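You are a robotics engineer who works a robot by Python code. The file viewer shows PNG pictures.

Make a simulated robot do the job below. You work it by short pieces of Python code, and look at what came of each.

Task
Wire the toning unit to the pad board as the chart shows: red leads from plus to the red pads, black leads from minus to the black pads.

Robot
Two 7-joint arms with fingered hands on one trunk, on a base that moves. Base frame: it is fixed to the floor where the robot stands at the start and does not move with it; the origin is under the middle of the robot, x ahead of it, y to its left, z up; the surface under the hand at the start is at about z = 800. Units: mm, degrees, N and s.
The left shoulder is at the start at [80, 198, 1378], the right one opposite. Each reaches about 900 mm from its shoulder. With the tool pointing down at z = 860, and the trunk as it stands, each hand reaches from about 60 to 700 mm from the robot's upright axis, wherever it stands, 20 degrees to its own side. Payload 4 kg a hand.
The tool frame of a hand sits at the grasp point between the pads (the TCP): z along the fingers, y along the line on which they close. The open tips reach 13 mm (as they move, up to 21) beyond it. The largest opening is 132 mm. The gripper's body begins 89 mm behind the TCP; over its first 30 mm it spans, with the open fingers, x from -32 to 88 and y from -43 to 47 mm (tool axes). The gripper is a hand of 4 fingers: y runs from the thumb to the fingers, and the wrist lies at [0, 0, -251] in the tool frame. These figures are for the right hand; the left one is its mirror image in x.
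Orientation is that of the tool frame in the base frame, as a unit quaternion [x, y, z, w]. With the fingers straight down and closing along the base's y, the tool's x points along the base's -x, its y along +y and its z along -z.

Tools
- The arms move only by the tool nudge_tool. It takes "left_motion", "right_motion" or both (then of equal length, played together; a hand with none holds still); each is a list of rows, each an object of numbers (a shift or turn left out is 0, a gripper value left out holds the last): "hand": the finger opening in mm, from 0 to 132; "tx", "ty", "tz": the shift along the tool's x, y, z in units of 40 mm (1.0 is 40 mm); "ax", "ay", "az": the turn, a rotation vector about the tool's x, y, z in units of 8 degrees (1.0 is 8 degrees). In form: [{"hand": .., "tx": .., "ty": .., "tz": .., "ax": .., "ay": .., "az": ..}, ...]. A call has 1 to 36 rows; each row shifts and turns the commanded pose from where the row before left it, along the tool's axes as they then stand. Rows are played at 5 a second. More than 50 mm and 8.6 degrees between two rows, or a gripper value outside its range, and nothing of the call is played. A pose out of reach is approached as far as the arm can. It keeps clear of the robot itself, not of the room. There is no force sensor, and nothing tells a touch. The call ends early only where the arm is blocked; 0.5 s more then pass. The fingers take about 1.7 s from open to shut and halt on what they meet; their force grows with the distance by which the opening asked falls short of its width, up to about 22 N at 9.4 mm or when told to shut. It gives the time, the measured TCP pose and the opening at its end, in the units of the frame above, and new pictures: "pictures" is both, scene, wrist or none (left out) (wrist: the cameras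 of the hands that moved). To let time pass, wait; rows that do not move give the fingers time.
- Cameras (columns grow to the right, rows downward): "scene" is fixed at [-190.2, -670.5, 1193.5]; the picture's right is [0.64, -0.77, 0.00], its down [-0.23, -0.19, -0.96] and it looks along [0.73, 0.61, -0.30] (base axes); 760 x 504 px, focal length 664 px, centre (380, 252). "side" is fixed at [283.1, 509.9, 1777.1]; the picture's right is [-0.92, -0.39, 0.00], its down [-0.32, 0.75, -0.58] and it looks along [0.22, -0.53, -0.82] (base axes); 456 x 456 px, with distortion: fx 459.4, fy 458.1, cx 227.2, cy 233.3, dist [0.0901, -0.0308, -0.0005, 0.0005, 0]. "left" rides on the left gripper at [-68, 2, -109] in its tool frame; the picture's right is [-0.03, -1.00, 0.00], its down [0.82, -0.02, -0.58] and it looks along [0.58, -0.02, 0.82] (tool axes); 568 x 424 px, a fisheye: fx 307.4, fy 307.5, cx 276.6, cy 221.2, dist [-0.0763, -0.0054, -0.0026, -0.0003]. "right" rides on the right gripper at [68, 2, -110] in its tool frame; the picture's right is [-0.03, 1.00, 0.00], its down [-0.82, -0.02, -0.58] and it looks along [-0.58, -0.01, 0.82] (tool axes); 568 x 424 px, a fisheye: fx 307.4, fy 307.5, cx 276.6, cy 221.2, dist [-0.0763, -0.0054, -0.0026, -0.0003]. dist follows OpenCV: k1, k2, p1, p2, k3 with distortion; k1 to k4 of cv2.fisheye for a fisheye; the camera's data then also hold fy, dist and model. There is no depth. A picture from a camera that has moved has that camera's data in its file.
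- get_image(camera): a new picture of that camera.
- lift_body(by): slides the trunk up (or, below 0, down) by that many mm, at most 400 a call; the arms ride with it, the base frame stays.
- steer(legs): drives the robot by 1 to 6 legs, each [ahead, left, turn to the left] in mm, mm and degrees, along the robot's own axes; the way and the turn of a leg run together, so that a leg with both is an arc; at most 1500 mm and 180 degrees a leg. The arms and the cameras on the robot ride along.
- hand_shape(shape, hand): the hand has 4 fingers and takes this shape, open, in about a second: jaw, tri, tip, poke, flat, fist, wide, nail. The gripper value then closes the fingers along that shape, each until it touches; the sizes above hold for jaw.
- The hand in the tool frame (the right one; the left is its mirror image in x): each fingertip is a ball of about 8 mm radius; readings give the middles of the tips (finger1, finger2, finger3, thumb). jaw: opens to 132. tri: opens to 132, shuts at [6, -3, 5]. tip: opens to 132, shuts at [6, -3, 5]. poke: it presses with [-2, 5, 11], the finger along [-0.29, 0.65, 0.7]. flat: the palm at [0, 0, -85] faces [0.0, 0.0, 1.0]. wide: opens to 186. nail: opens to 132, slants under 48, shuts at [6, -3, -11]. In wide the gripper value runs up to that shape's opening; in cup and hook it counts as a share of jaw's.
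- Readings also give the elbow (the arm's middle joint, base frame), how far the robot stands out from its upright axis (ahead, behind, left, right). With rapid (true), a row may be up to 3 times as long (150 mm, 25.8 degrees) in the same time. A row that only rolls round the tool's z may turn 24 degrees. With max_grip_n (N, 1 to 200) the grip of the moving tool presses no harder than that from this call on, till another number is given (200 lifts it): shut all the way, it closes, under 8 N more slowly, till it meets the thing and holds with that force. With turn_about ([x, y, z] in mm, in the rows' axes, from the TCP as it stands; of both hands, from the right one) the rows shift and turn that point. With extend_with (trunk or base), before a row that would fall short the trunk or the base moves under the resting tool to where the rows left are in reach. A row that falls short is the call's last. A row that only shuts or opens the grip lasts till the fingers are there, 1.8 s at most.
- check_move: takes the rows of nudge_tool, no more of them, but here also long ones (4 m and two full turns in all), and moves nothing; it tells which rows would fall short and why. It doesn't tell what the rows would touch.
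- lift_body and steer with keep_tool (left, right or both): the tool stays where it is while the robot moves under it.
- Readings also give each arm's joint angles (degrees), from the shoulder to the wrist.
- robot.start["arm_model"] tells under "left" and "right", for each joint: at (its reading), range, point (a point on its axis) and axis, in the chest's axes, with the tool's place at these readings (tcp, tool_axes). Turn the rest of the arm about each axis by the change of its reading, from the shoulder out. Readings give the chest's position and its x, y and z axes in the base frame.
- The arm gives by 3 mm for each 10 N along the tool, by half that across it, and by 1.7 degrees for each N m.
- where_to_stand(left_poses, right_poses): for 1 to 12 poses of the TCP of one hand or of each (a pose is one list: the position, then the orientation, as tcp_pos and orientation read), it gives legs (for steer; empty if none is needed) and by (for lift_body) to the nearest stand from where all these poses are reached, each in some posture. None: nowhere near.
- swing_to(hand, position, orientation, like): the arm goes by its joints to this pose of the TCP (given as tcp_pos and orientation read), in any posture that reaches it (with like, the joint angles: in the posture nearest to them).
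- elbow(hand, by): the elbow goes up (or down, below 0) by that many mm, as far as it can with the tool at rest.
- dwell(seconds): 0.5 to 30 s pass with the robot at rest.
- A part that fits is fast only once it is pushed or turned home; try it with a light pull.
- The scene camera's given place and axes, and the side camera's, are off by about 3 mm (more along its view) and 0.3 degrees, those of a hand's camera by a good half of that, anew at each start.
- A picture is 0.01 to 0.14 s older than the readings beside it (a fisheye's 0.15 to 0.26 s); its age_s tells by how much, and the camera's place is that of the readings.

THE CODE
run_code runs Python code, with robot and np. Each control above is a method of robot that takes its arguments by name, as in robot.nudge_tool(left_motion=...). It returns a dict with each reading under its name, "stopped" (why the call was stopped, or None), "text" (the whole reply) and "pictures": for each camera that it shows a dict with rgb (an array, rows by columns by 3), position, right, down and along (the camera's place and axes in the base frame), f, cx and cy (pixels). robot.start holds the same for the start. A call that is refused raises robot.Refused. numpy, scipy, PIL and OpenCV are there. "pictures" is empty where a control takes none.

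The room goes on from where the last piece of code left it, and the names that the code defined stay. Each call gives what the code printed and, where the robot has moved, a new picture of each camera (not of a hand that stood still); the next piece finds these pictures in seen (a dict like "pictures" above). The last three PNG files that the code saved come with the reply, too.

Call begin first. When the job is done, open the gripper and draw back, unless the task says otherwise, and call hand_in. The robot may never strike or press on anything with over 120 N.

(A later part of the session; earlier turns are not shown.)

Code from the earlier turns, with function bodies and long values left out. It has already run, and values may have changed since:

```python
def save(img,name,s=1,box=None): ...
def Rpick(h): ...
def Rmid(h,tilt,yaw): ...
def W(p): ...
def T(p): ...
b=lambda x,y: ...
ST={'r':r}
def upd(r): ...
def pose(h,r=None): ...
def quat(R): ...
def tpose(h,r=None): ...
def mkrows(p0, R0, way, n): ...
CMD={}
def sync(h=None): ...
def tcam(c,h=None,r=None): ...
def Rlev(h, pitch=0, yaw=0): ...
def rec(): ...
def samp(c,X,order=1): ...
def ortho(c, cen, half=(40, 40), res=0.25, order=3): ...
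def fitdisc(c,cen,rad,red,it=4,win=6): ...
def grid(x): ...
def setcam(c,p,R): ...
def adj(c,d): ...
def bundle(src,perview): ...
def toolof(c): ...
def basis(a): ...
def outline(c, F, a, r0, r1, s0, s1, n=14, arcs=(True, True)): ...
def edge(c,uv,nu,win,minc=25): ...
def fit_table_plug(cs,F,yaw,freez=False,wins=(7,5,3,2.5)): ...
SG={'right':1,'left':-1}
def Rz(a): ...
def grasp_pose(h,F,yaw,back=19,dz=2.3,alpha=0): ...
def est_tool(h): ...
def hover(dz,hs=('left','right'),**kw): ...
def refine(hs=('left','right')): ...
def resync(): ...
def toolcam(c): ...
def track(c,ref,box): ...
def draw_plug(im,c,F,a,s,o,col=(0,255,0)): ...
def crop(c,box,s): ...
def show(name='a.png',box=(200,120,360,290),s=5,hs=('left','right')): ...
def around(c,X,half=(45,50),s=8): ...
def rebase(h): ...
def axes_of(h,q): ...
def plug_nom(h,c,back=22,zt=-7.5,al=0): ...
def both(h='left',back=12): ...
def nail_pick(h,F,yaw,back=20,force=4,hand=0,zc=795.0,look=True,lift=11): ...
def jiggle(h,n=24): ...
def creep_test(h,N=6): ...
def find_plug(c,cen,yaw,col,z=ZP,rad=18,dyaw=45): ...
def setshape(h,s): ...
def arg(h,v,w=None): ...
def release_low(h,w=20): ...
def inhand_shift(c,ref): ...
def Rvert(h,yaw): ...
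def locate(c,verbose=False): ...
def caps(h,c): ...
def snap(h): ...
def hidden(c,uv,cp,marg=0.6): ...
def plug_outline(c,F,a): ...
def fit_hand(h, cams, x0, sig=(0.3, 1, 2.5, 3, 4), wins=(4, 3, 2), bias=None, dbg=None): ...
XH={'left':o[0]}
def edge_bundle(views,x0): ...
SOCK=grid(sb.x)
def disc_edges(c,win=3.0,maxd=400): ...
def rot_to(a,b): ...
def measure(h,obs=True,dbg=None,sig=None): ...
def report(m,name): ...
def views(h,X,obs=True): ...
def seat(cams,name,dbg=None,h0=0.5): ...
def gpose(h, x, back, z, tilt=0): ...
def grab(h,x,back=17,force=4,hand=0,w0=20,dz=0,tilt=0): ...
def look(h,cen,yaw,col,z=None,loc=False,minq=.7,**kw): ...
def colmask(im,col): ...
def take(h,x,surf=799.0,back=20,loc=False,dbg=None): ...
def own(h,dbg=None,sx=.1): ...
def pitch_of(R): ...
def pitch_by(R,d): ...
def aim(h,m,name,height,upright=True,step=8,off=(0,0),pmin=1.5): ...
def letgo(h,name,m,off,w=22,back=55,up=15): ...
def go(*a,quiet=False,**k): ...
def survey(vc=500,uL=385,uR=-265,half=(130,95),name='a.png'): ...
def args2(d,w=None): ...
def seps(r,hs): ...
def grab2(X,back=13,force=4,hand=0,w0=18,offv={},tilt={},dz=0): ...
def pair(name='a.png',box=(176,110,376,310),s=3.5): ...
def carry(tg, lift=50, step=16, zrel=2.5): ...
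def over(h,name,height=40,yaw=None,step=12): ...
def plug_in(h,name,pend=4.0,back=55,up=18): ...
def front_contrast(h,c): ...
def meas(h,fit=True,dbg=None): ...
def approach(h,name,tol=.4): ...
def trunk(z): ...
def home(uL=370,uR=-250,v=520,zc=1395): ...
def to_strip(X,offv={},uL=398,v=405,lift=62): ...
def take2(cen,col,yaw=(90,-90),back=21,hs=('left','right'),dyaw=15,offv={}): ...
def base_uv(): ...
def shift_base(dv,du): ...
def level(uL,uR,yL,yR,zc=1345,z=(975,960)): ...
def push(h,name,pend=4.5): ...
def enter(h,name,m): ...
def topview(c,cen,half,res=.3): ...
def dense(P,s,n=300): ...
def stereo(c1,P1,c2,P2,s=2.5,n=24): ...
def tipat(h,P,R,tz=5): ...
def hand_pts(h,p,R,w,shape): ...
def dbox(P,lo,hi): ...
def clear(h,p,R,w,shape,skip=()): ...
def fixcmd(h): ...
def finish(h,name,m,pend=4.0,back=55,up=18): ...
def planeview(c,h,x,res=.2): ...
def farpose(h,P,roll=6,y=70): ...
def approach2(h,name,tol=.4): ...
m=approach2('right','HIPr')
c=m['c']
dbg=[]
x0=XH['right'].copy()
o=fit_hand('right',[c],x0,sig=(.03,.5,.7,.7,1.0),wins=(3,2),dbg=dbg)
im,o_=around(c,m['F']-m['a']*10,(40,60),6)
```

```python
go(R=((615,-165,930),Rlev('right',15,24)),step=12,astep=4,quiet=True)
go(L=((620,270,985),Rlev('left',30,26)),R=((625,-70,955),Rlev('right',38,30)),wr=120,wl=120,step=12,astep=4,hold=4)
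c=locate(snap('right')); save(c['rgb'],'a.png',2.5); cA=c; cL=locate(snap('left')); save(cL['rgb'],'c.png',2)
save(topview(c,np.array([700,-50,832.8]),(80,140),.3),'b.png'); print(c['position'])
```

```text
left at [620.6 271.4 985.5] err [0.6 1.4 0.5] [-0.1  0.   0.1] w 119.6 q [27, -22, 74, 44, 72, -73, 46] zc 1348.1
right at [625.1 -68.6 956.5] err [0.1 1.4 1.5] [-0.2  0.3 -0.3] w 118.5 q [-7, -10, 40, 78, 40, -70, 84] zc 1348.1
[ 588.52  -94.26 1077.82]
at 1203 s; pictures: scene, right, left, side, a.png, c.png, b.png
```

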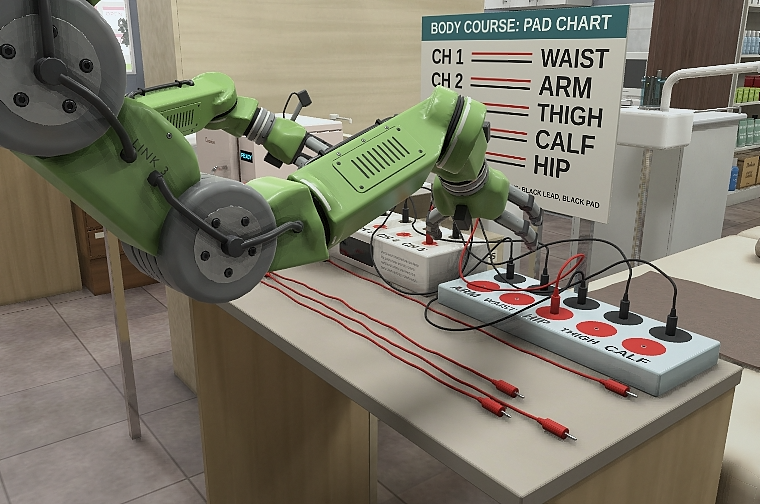

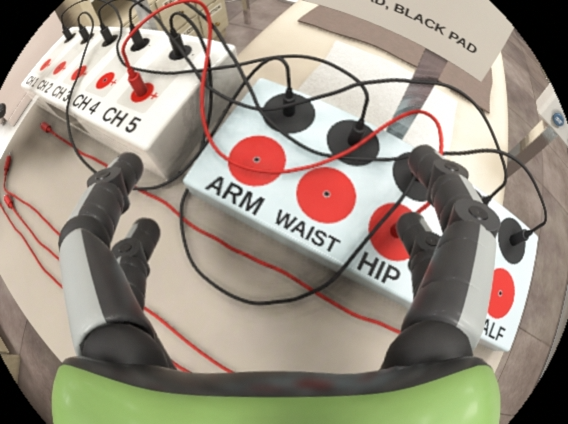

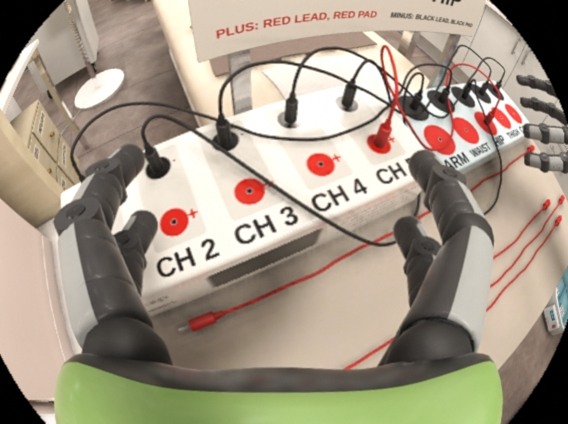

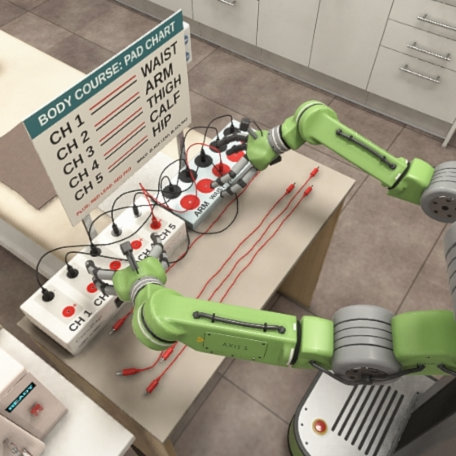

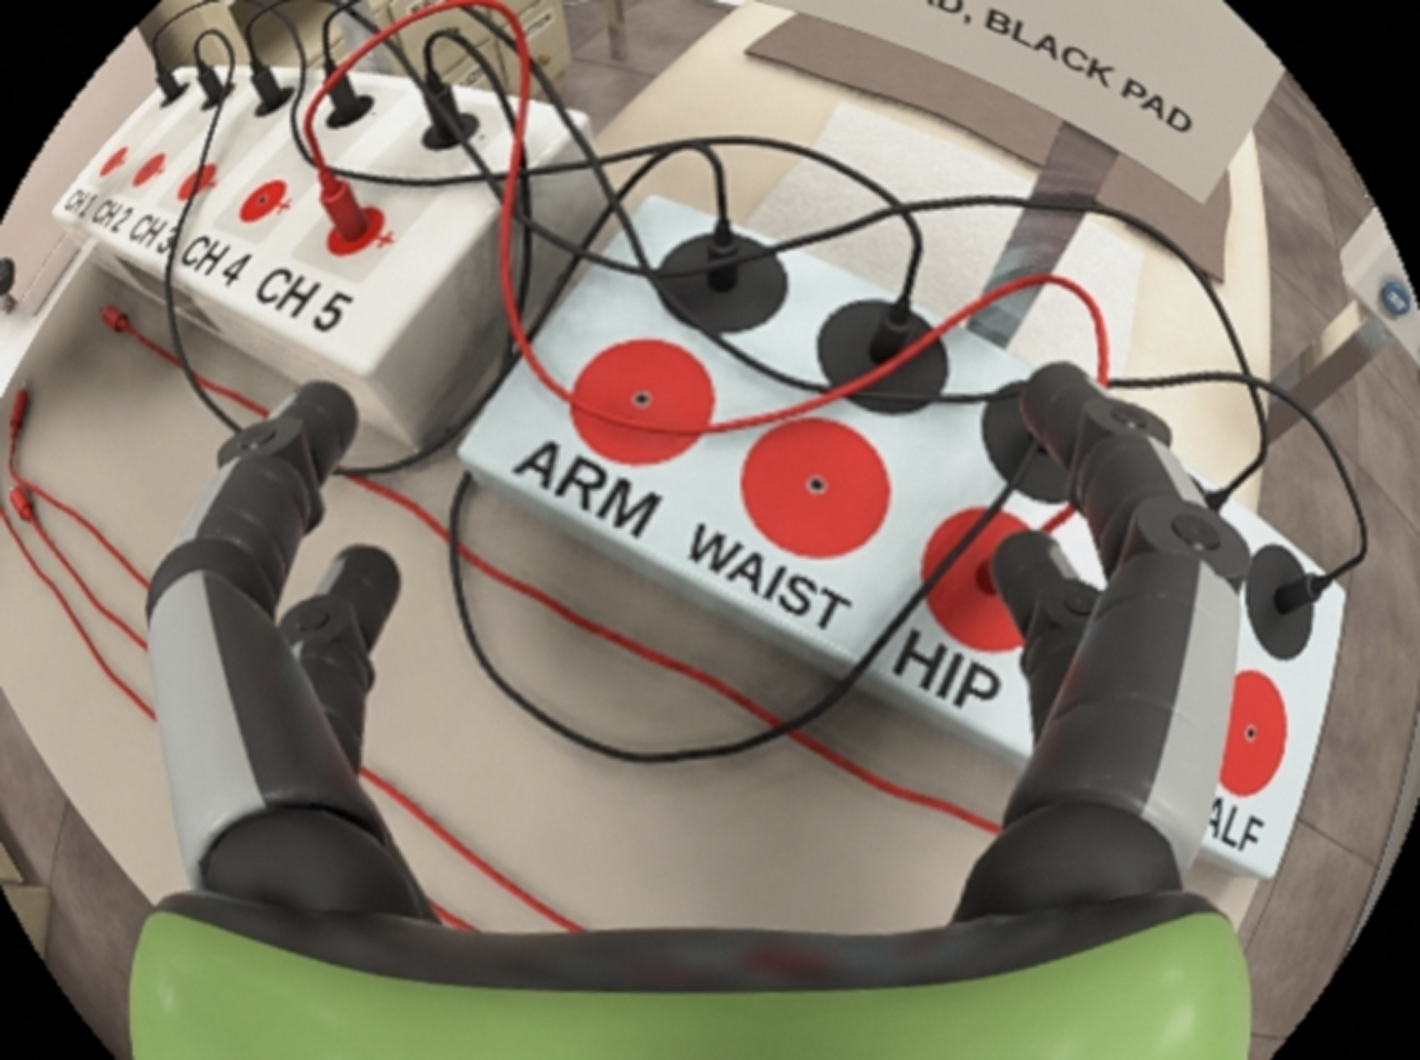

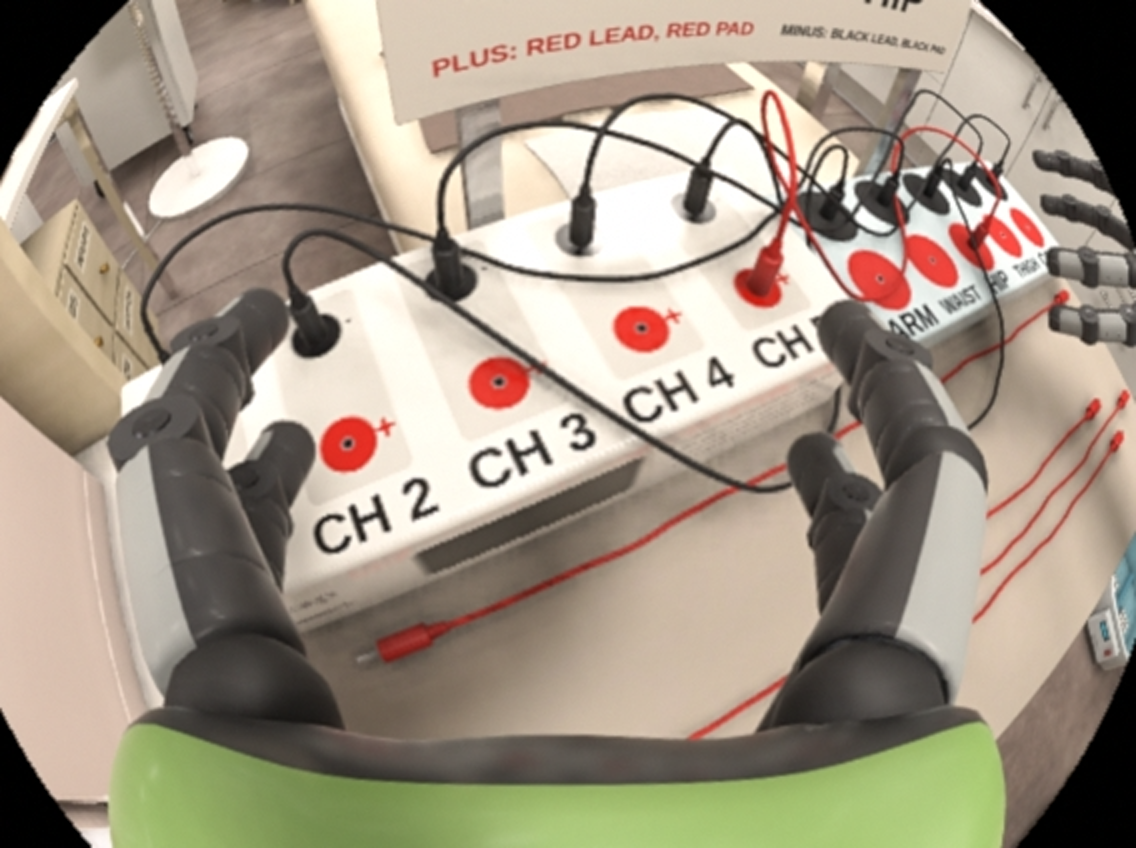

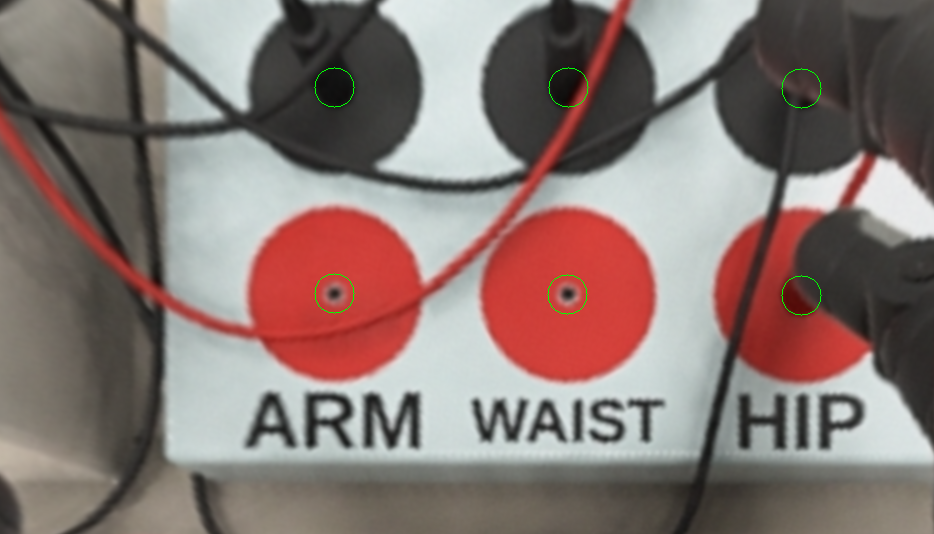

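```python
go(L=((600,260,985),None),R=((600,-220,955),Rlev('right',32,34)),step=18,astep=4,quiet=True)
shift_base(27,65)
home(300,-262,550)
go(L=(None,None),R=(None,None),wl=128,wr=128,hold=4,quiet=True)
X={'left':look('left',np.array([618.5,348]),90,'r',rad=6,dyaw=9,loc=False),'right':look('right',np.array([616.5,-307]),-90,'r',rad=6,dyaw=9)}
cs=survey(585,320,-280,(70,75)); print(ST['r']['left_fingertips'],ST['r']['right_fingertips'])
```

```text
base [11.33 50.55] -12.4
left plug [618. 362. 805.  90.] False 0.97 0.0 d [ 1.25  0.29 -0.67]
Traceback (most recent call last):
  File "code128", line 5, in <module>
    X={'left':look('left',np.array([618.5,348]),90,'r',rad=6,dyaw=9,loc=False),'right':look('right',np.array([616.5,-307]),-90,'r',rad=6,dyaw=9)}
              ~~~~^^^^^^^^^^^^^^^^^^^^^^^^^^^^^^^^^^^^^^^^^^^^^^^^^^^^^^^^^^^^
  File "code60", line 19, in look
    save(ortho(c,(cen[0],cen[1],z),(60,60),.2),'bad.png'); raise RuntimeError('plug not found')
                                                           ^^^^^^^^^^^^^^^^^^^^^^^^^^^^^^^^^^^^
RuntimeError: plug not found
at 1219 s; pictures: scene, right, left, side, bad.png
```

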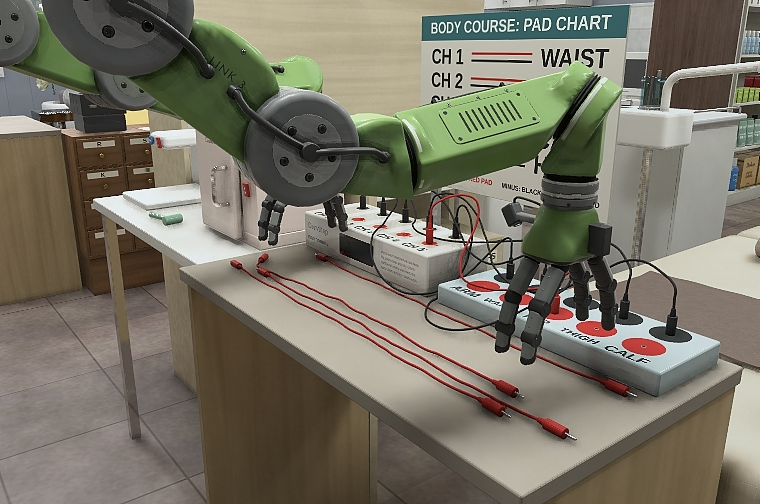

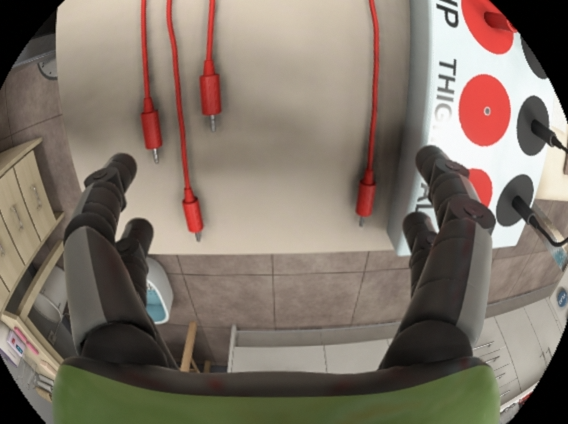

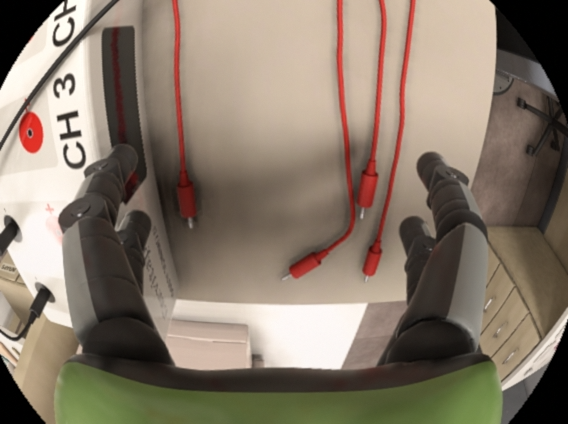

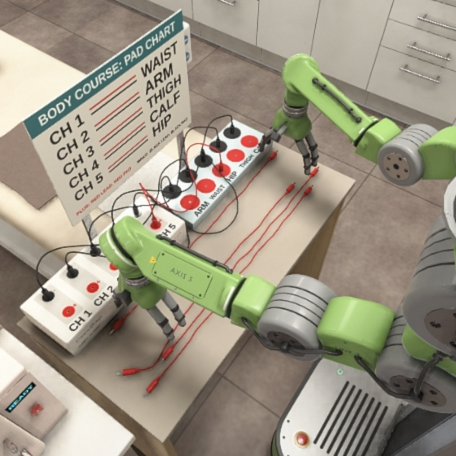

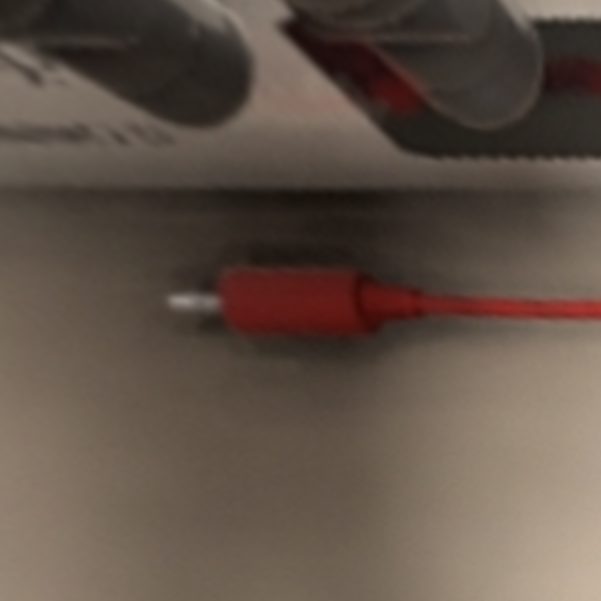

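```python
for h in SG:
    c=snap(h); CMD[h]=(toolof(c)[0],CMD[h][1]); cl=locate(c); print(h,toolof(cl)[0]-CMD[h][0],cl['nedge'])
f=ST['r']['left_fingertips']; g=ST['r']['right_fingertips']; print(f,g)
yl=f[1][1]; yr=g[1][1]
def both_far(vl,vr,z,ul=316,ur=-276,roll=5.5): return dict(L=farpose('left',(vl,ul,z),roll,yl),R=farpose('right',(vr,ur,z),roll,yr))
go(**both_far(622,620,860),step=10,astep=3,quiet=True)
go(**both_far(627.5,625.5,822),step=8,hold=1)
go(**both_far(627.5,625.5,807.9),step=3,hold=2)
save(np.hstack([crop(snap('left'),(40,100,300,300),2.5),crop(snap('right'),(270,100,530,300),2.5)]),'b.png')
```

```text
right [0.19 0.12 0.16] 183
left [0.32 0.03 0.02] 142
[[-17.7, 72.3, 4.8], [17.7, 71.8, 4.8], [18.1, -71.9, 4.9], [-18.1, -72.2, 5.6]] [[17.5, 72.0, 4.6], [-18.4, 72.3, 5.3], [-17.7, -72.4, 5.0], [19.5, -72.1, 5.0]]
left at [557.  299.7 834.2] err [0.5 1.7 0.3] [-0.  -0.  -0.2] w 128.9 q [6, 10, 46, 26, 33, -106, 27] zc 1391.7
right at [ 552.9 -258.6  835. ] err [-1.1 -0.6  1.1] [-0.1 -0.3  0.1] w 127.6 q [13, 18, 20, 52, 38, -116, 26] zc 1391.7
left at [558.2 299.  818.9] err [ 1.7  1.  -0.9] [-0.  -0.  -0.2] w 128.9 q [6, 11, 43, 26, 32, -103, 26] zc 1391.7
right at [ 554.4 -259.4  820.4] err [ 0.4 -1.4  0.6] [-0.1 -0.3  0.1] w 127.6 q [13, 20, 17, 50, 36, -113, 24] zc 1391.7
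at 1223 s; pictures: scene, right, left, side, b.png
```

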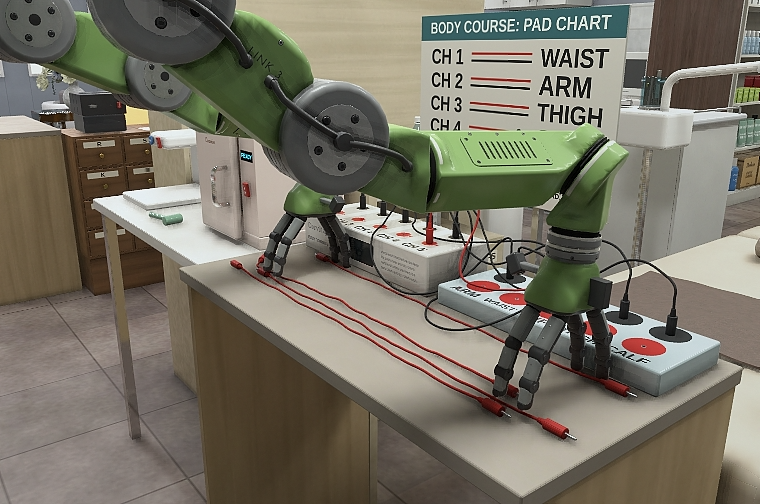

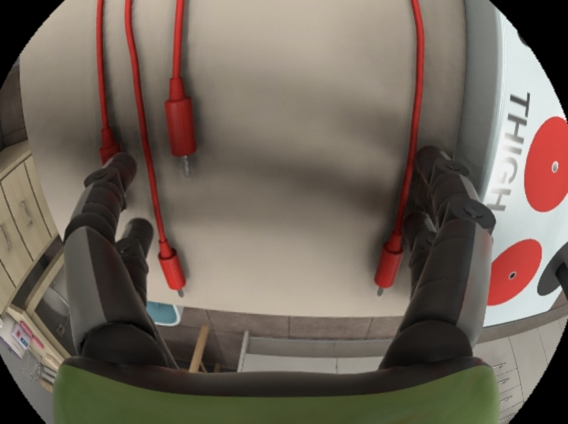

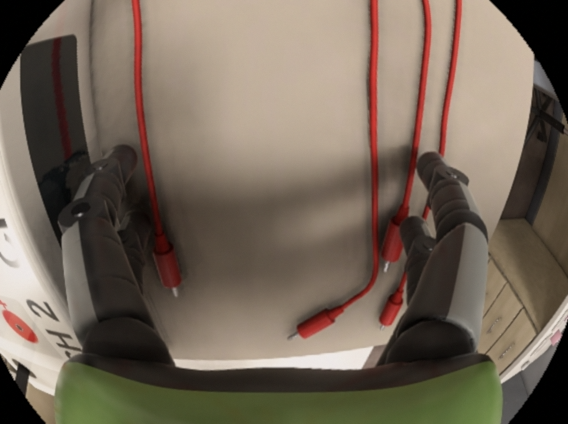

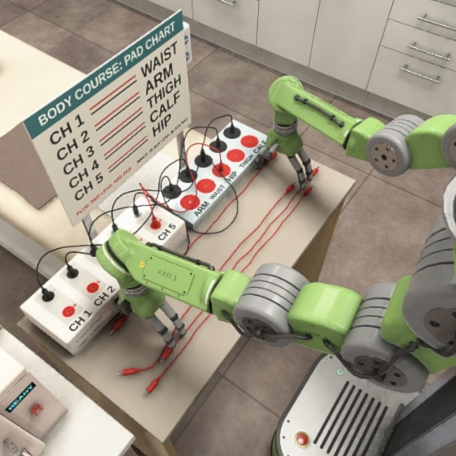

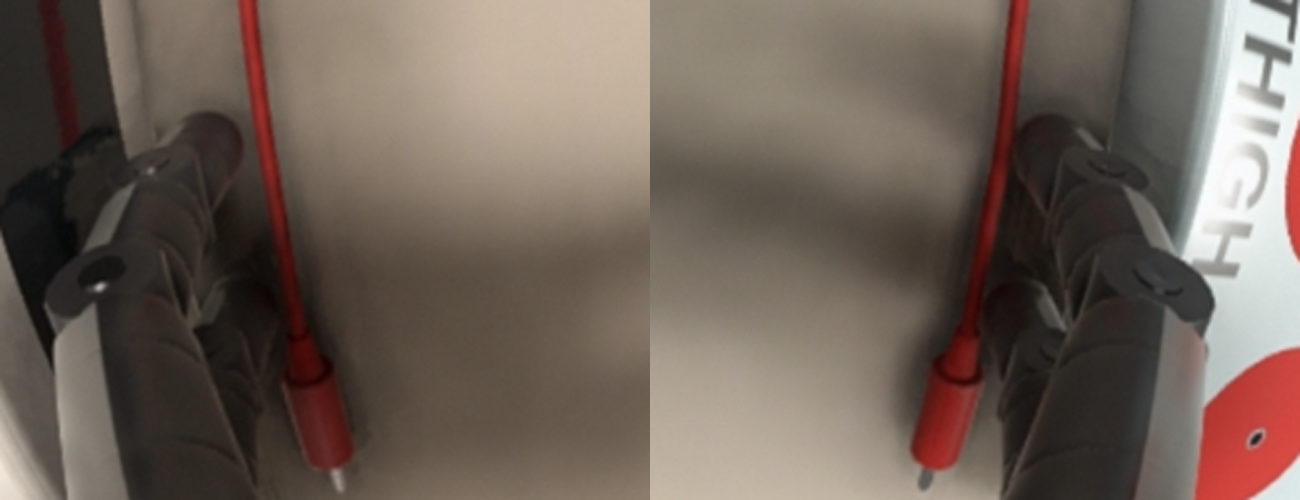

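```python
go(L=farpose('left',(582,316,808.6),5.5,yl),R=farpose('right',(585,-276,807.9),5.5,yr),step=4,hold=2)
save(np.hstack([crop(snap('left'),(40,100,300,320),2.5),crop(snap('right'),(270,100,530,320),2.5)]),'b.png')
go(L=[farpose('left',(586,316,813),5.5,yl),farpose('left',(590,316,850),5.5,yl)],R=[farpose('right',(589,-276,813),5.5,yr),farpose('right',(592,-276,850),5.5,yr)],step=10,quiet=True)
go(L=((560,332,868),Rpick('left')),R=((570,-292,868),Rpick('right')),wl=90,wr=90,step=12,hold=6,quiet=True)
cs=survey(585,330,-290,(60,75))
```

```text
left at [510.9 299.9 821.2] err [-0.1  1.9  0.7] [-0.  -0.  -0.2] w 129.0 q [7, -4, 54, 33, 34, -107, 27] zc 1391.7
right at [ 513.2 -258.5  820.2] err [-0.3 -0.5  0.4] [-0.1 -0.3  0.1] w 127.6 q [14, 9, 23, 59, 39, -118, 26] zc 1391.7
at 1231 s; pictures: scene, right, left, side, b.png, a.png
```

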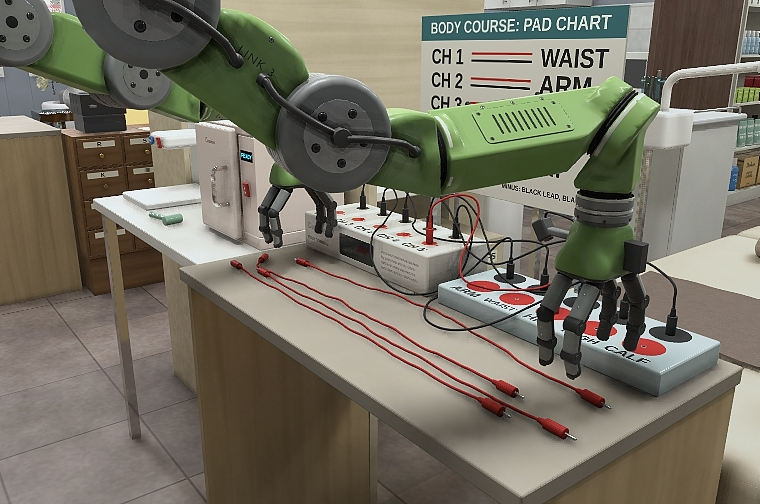

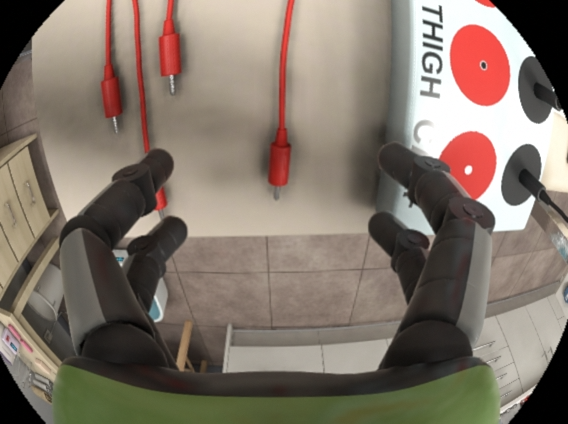

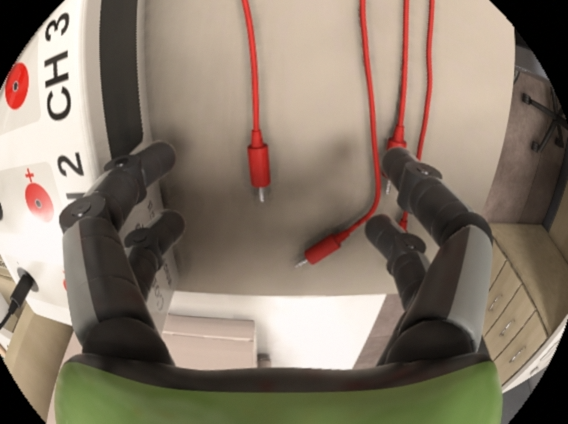

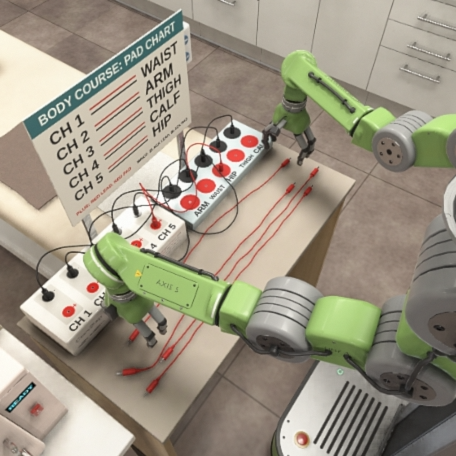

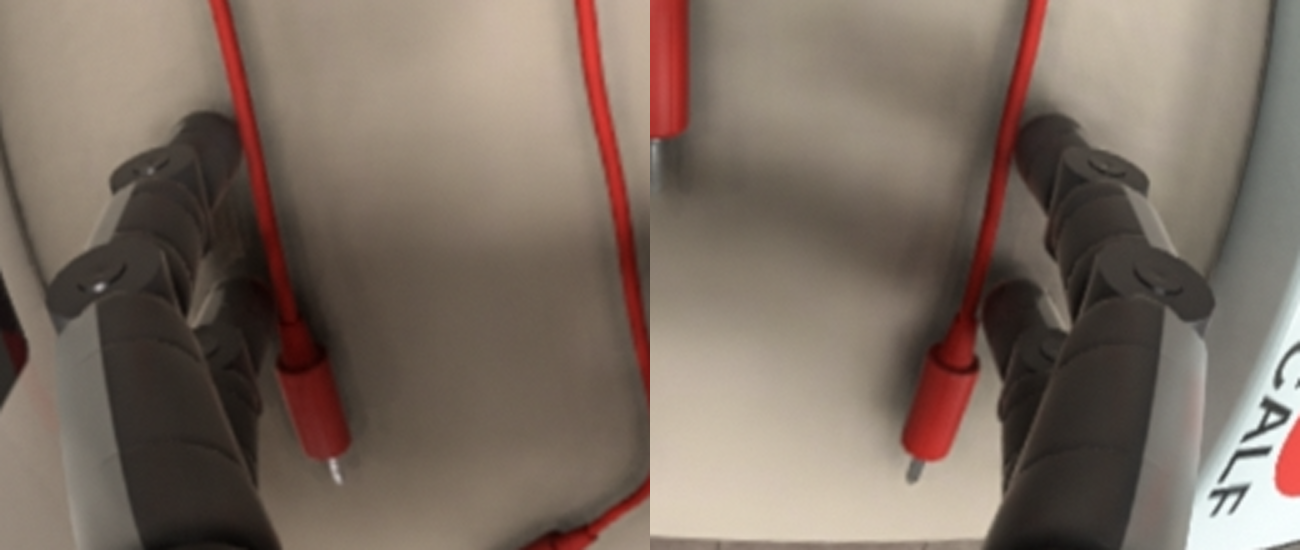

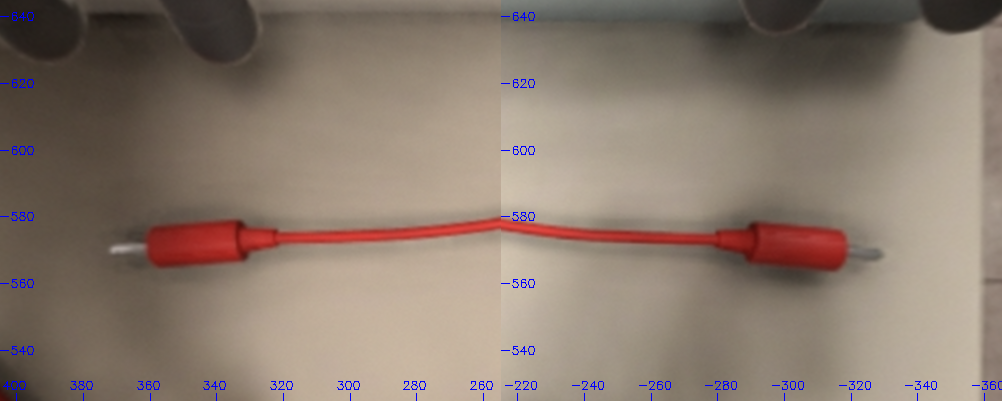

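```python
go(L=((555,335,880),None),R=((560,-295,880),None),step=12,quiet=True)
take2({'left':(572,346),'right':(571,-303)},'r',yaw=(94,-95),dyaw=9); pair()
r=go(L=[(CMD['left'][0]+[-25,0,14],None),((470,CMD['left'][0][1],835),Rpick('left'))],R=[(CMD['right'][0]+[-25,0,14],None),((470,CMD['right'][0][1],835),Rpick('right'))],step=12,hold=1,quiet=True); print(seps(r,SG))
b_=robot.get_image(camera='side')['pictures']['side']; save(b_['rgb'],'c.png',4,(60,130,340,380))
```

```text
left plug [571.35 358.66 805.    94.5 ] True 1.0 0.35 d [0.73 2.08 0.1 ]
right plug [ 571.1  -314.43  805.    -95.39] True 1.0 0.28 d [-0.27  0.3  -0.29]
z before {'left': np.float64(1.5), 'right': np.float64(1.0)} after {'left': np.float64(1.6), 'right': np.float64(0.9)} A,B {'left': (24.9, 14.5), 'right': (24.9, 13.6)}
left in hand [39.17  0.56 -8.4  -0.42 -0.01] [25]
right in hand [-38.87   0.25  -8.43   2.17   0.01] [20]
left in hand [39.17  0.4  -7.91 -0.28  2.4 ] [34] pinch z -8.79
right in hand [-38.85   0.16  -8.29   0.78   2.11] [35] pinch z -9.06
{'right': (24.9, 13.6), 'left': (24.9, 13.6)}
at 1246 s; pictures: scene, right, left, side, b.png, a.png, c.png
```

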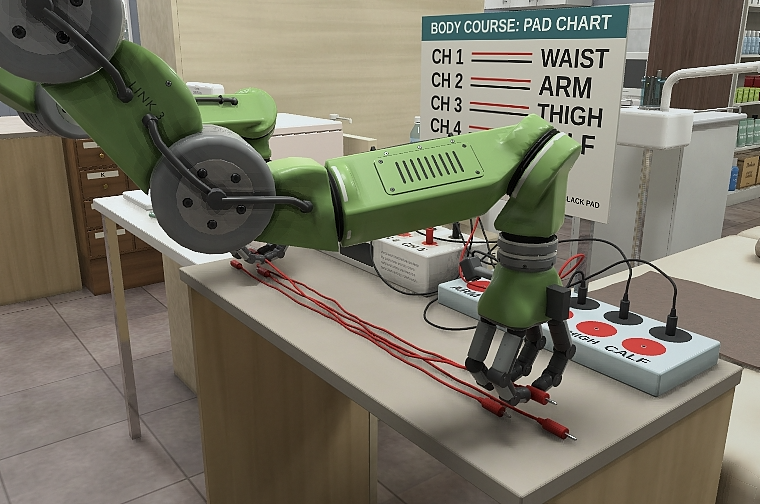

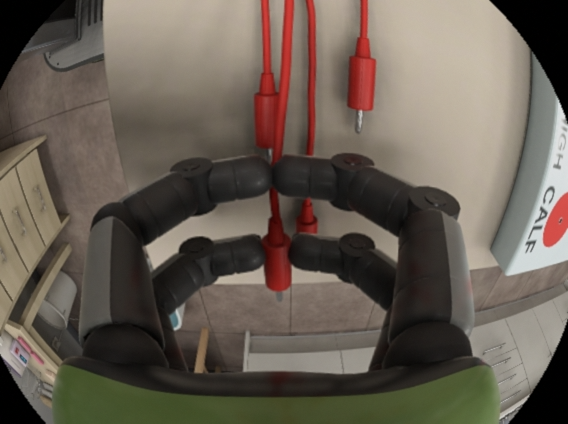

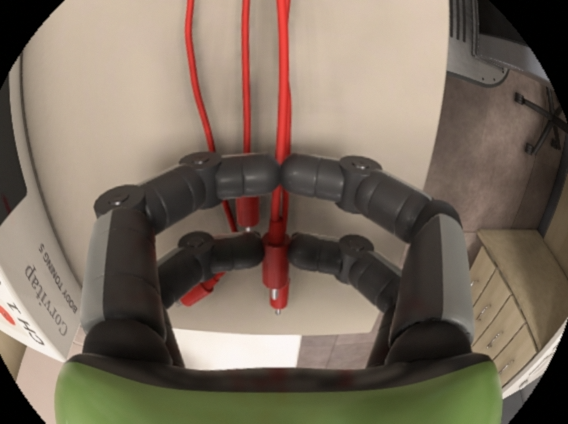

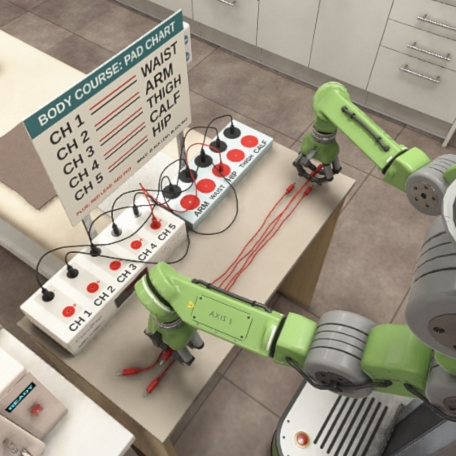

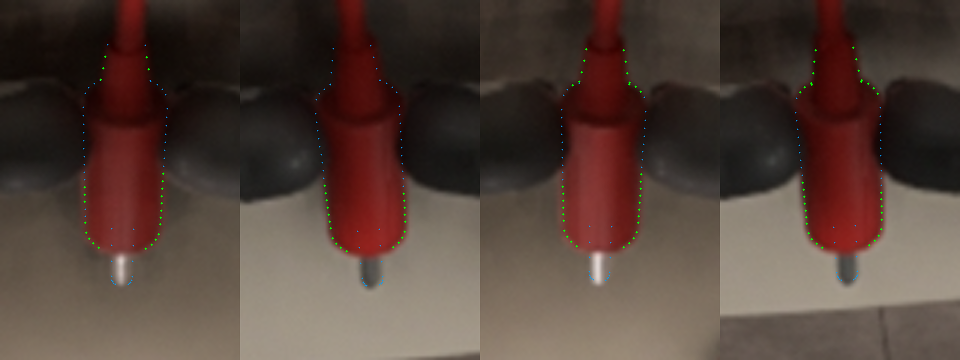

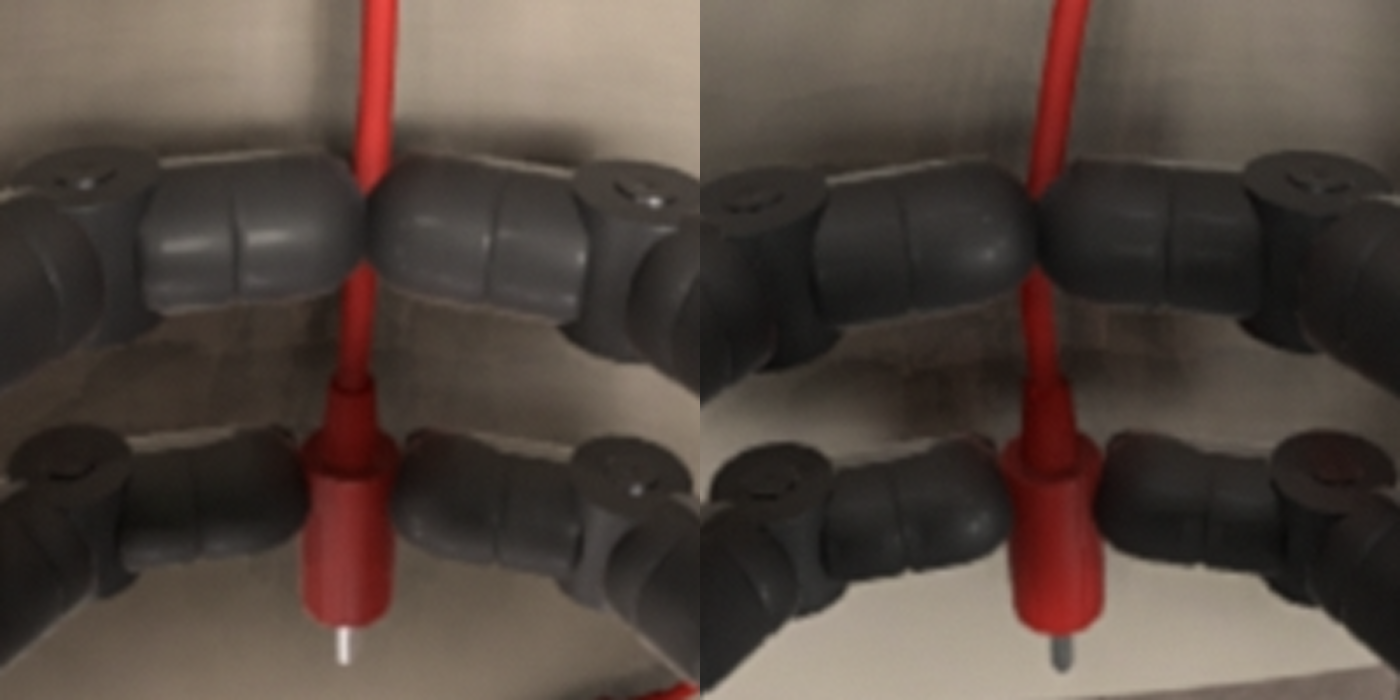

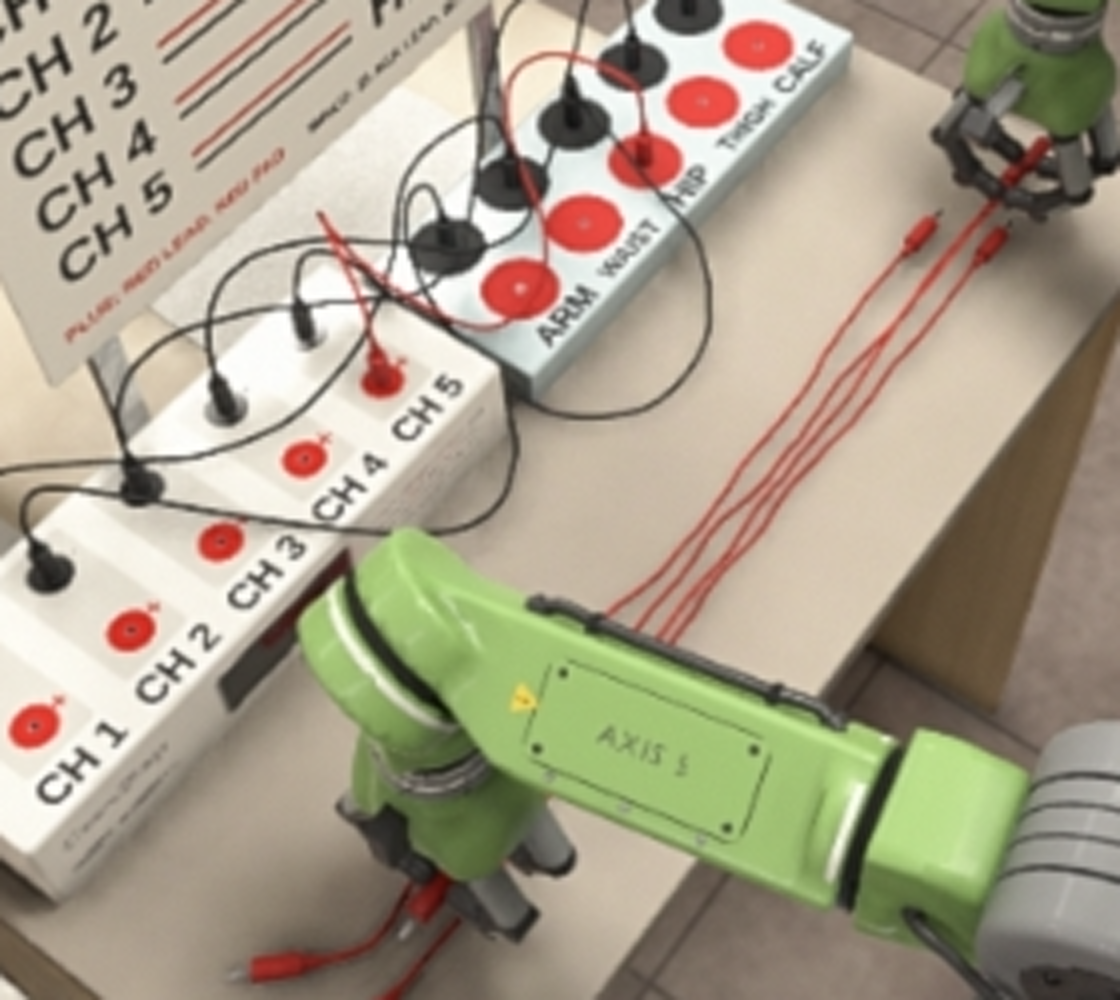

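```python
level(262,-205,16,14,z=(985,985))
shift_base(-24,110)
dbg=[]; own('left',dbg); own('right',dbg)
Rl=Rlev('left',4,16)
pL,_=over('left','2r',33,16)
go(L=[((680,335,995),Rl),(pL+[0,0,25],Rl),(pL,Rl)],R=[((670,-125,1010),Rlev('right',5,12)),((695,-125,1010),None),((695,-125,1005),None)],step=9,astep=3,hold=2)
own('left',dbg); save(np.hstack(dbg),'b.png',.6)
c=locate(snap('left')); save(c['rgb'],'a.png',2); print(c['nedge'],clear('left',*CMD['left'],3,'nail'),front_contrast('left',c))
b_=robot.get_image(camera='side')['pictures']['side']; save(b_['rgb'],'c.png',4,(20,110,300,340))
```

```text
left at [630.8 263.  986.2] err [0.8 1.  1.2] [-0.4 -0.1  0.1] w 2.3 q [16, -37, 62, 61, 91, -38, 16] zc 1345.2
right at [ 629.3 -205.   987. ] err [-0.7  0.   2. ] [-0.1 -0.3  0.2] w 2.5 q [22, -22, 34, 82, 83, -44, 29] zc 1345.2
base [ -8.72 157.14] -12.8
left in hand [39.15  0.26 -7.24 -0.53  2.87] [34] pinch z -8.3
right in hand [-38.83   0.11  -7.97   0.73   0.14] [36] pinch z -8.02
left at [705.4 326.5 958.2] err [-0.6  0.8  0.8] [-0.   0.   0.2] w 2.3 q [6, -7, 37, 53, 104, -25, -4] zc 1344.9
right at [ 693.9 -125.3 1005.2] err [-1.1 -0.3  0.2] [ 0.1 -0.2 -0.1] w 2.5 q [20, -4, 30, 69, 84, -38, 25] zc 1344.9
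left in hand [39.14  0.21 -7.22 -0.7   3.26] [35] pinch z -8.43
138 {} (np.float32(79.566605), np.float32(115.54031))
at 1266 s; pictures: scene, right, left, side, b.png, a.png, c.png
```

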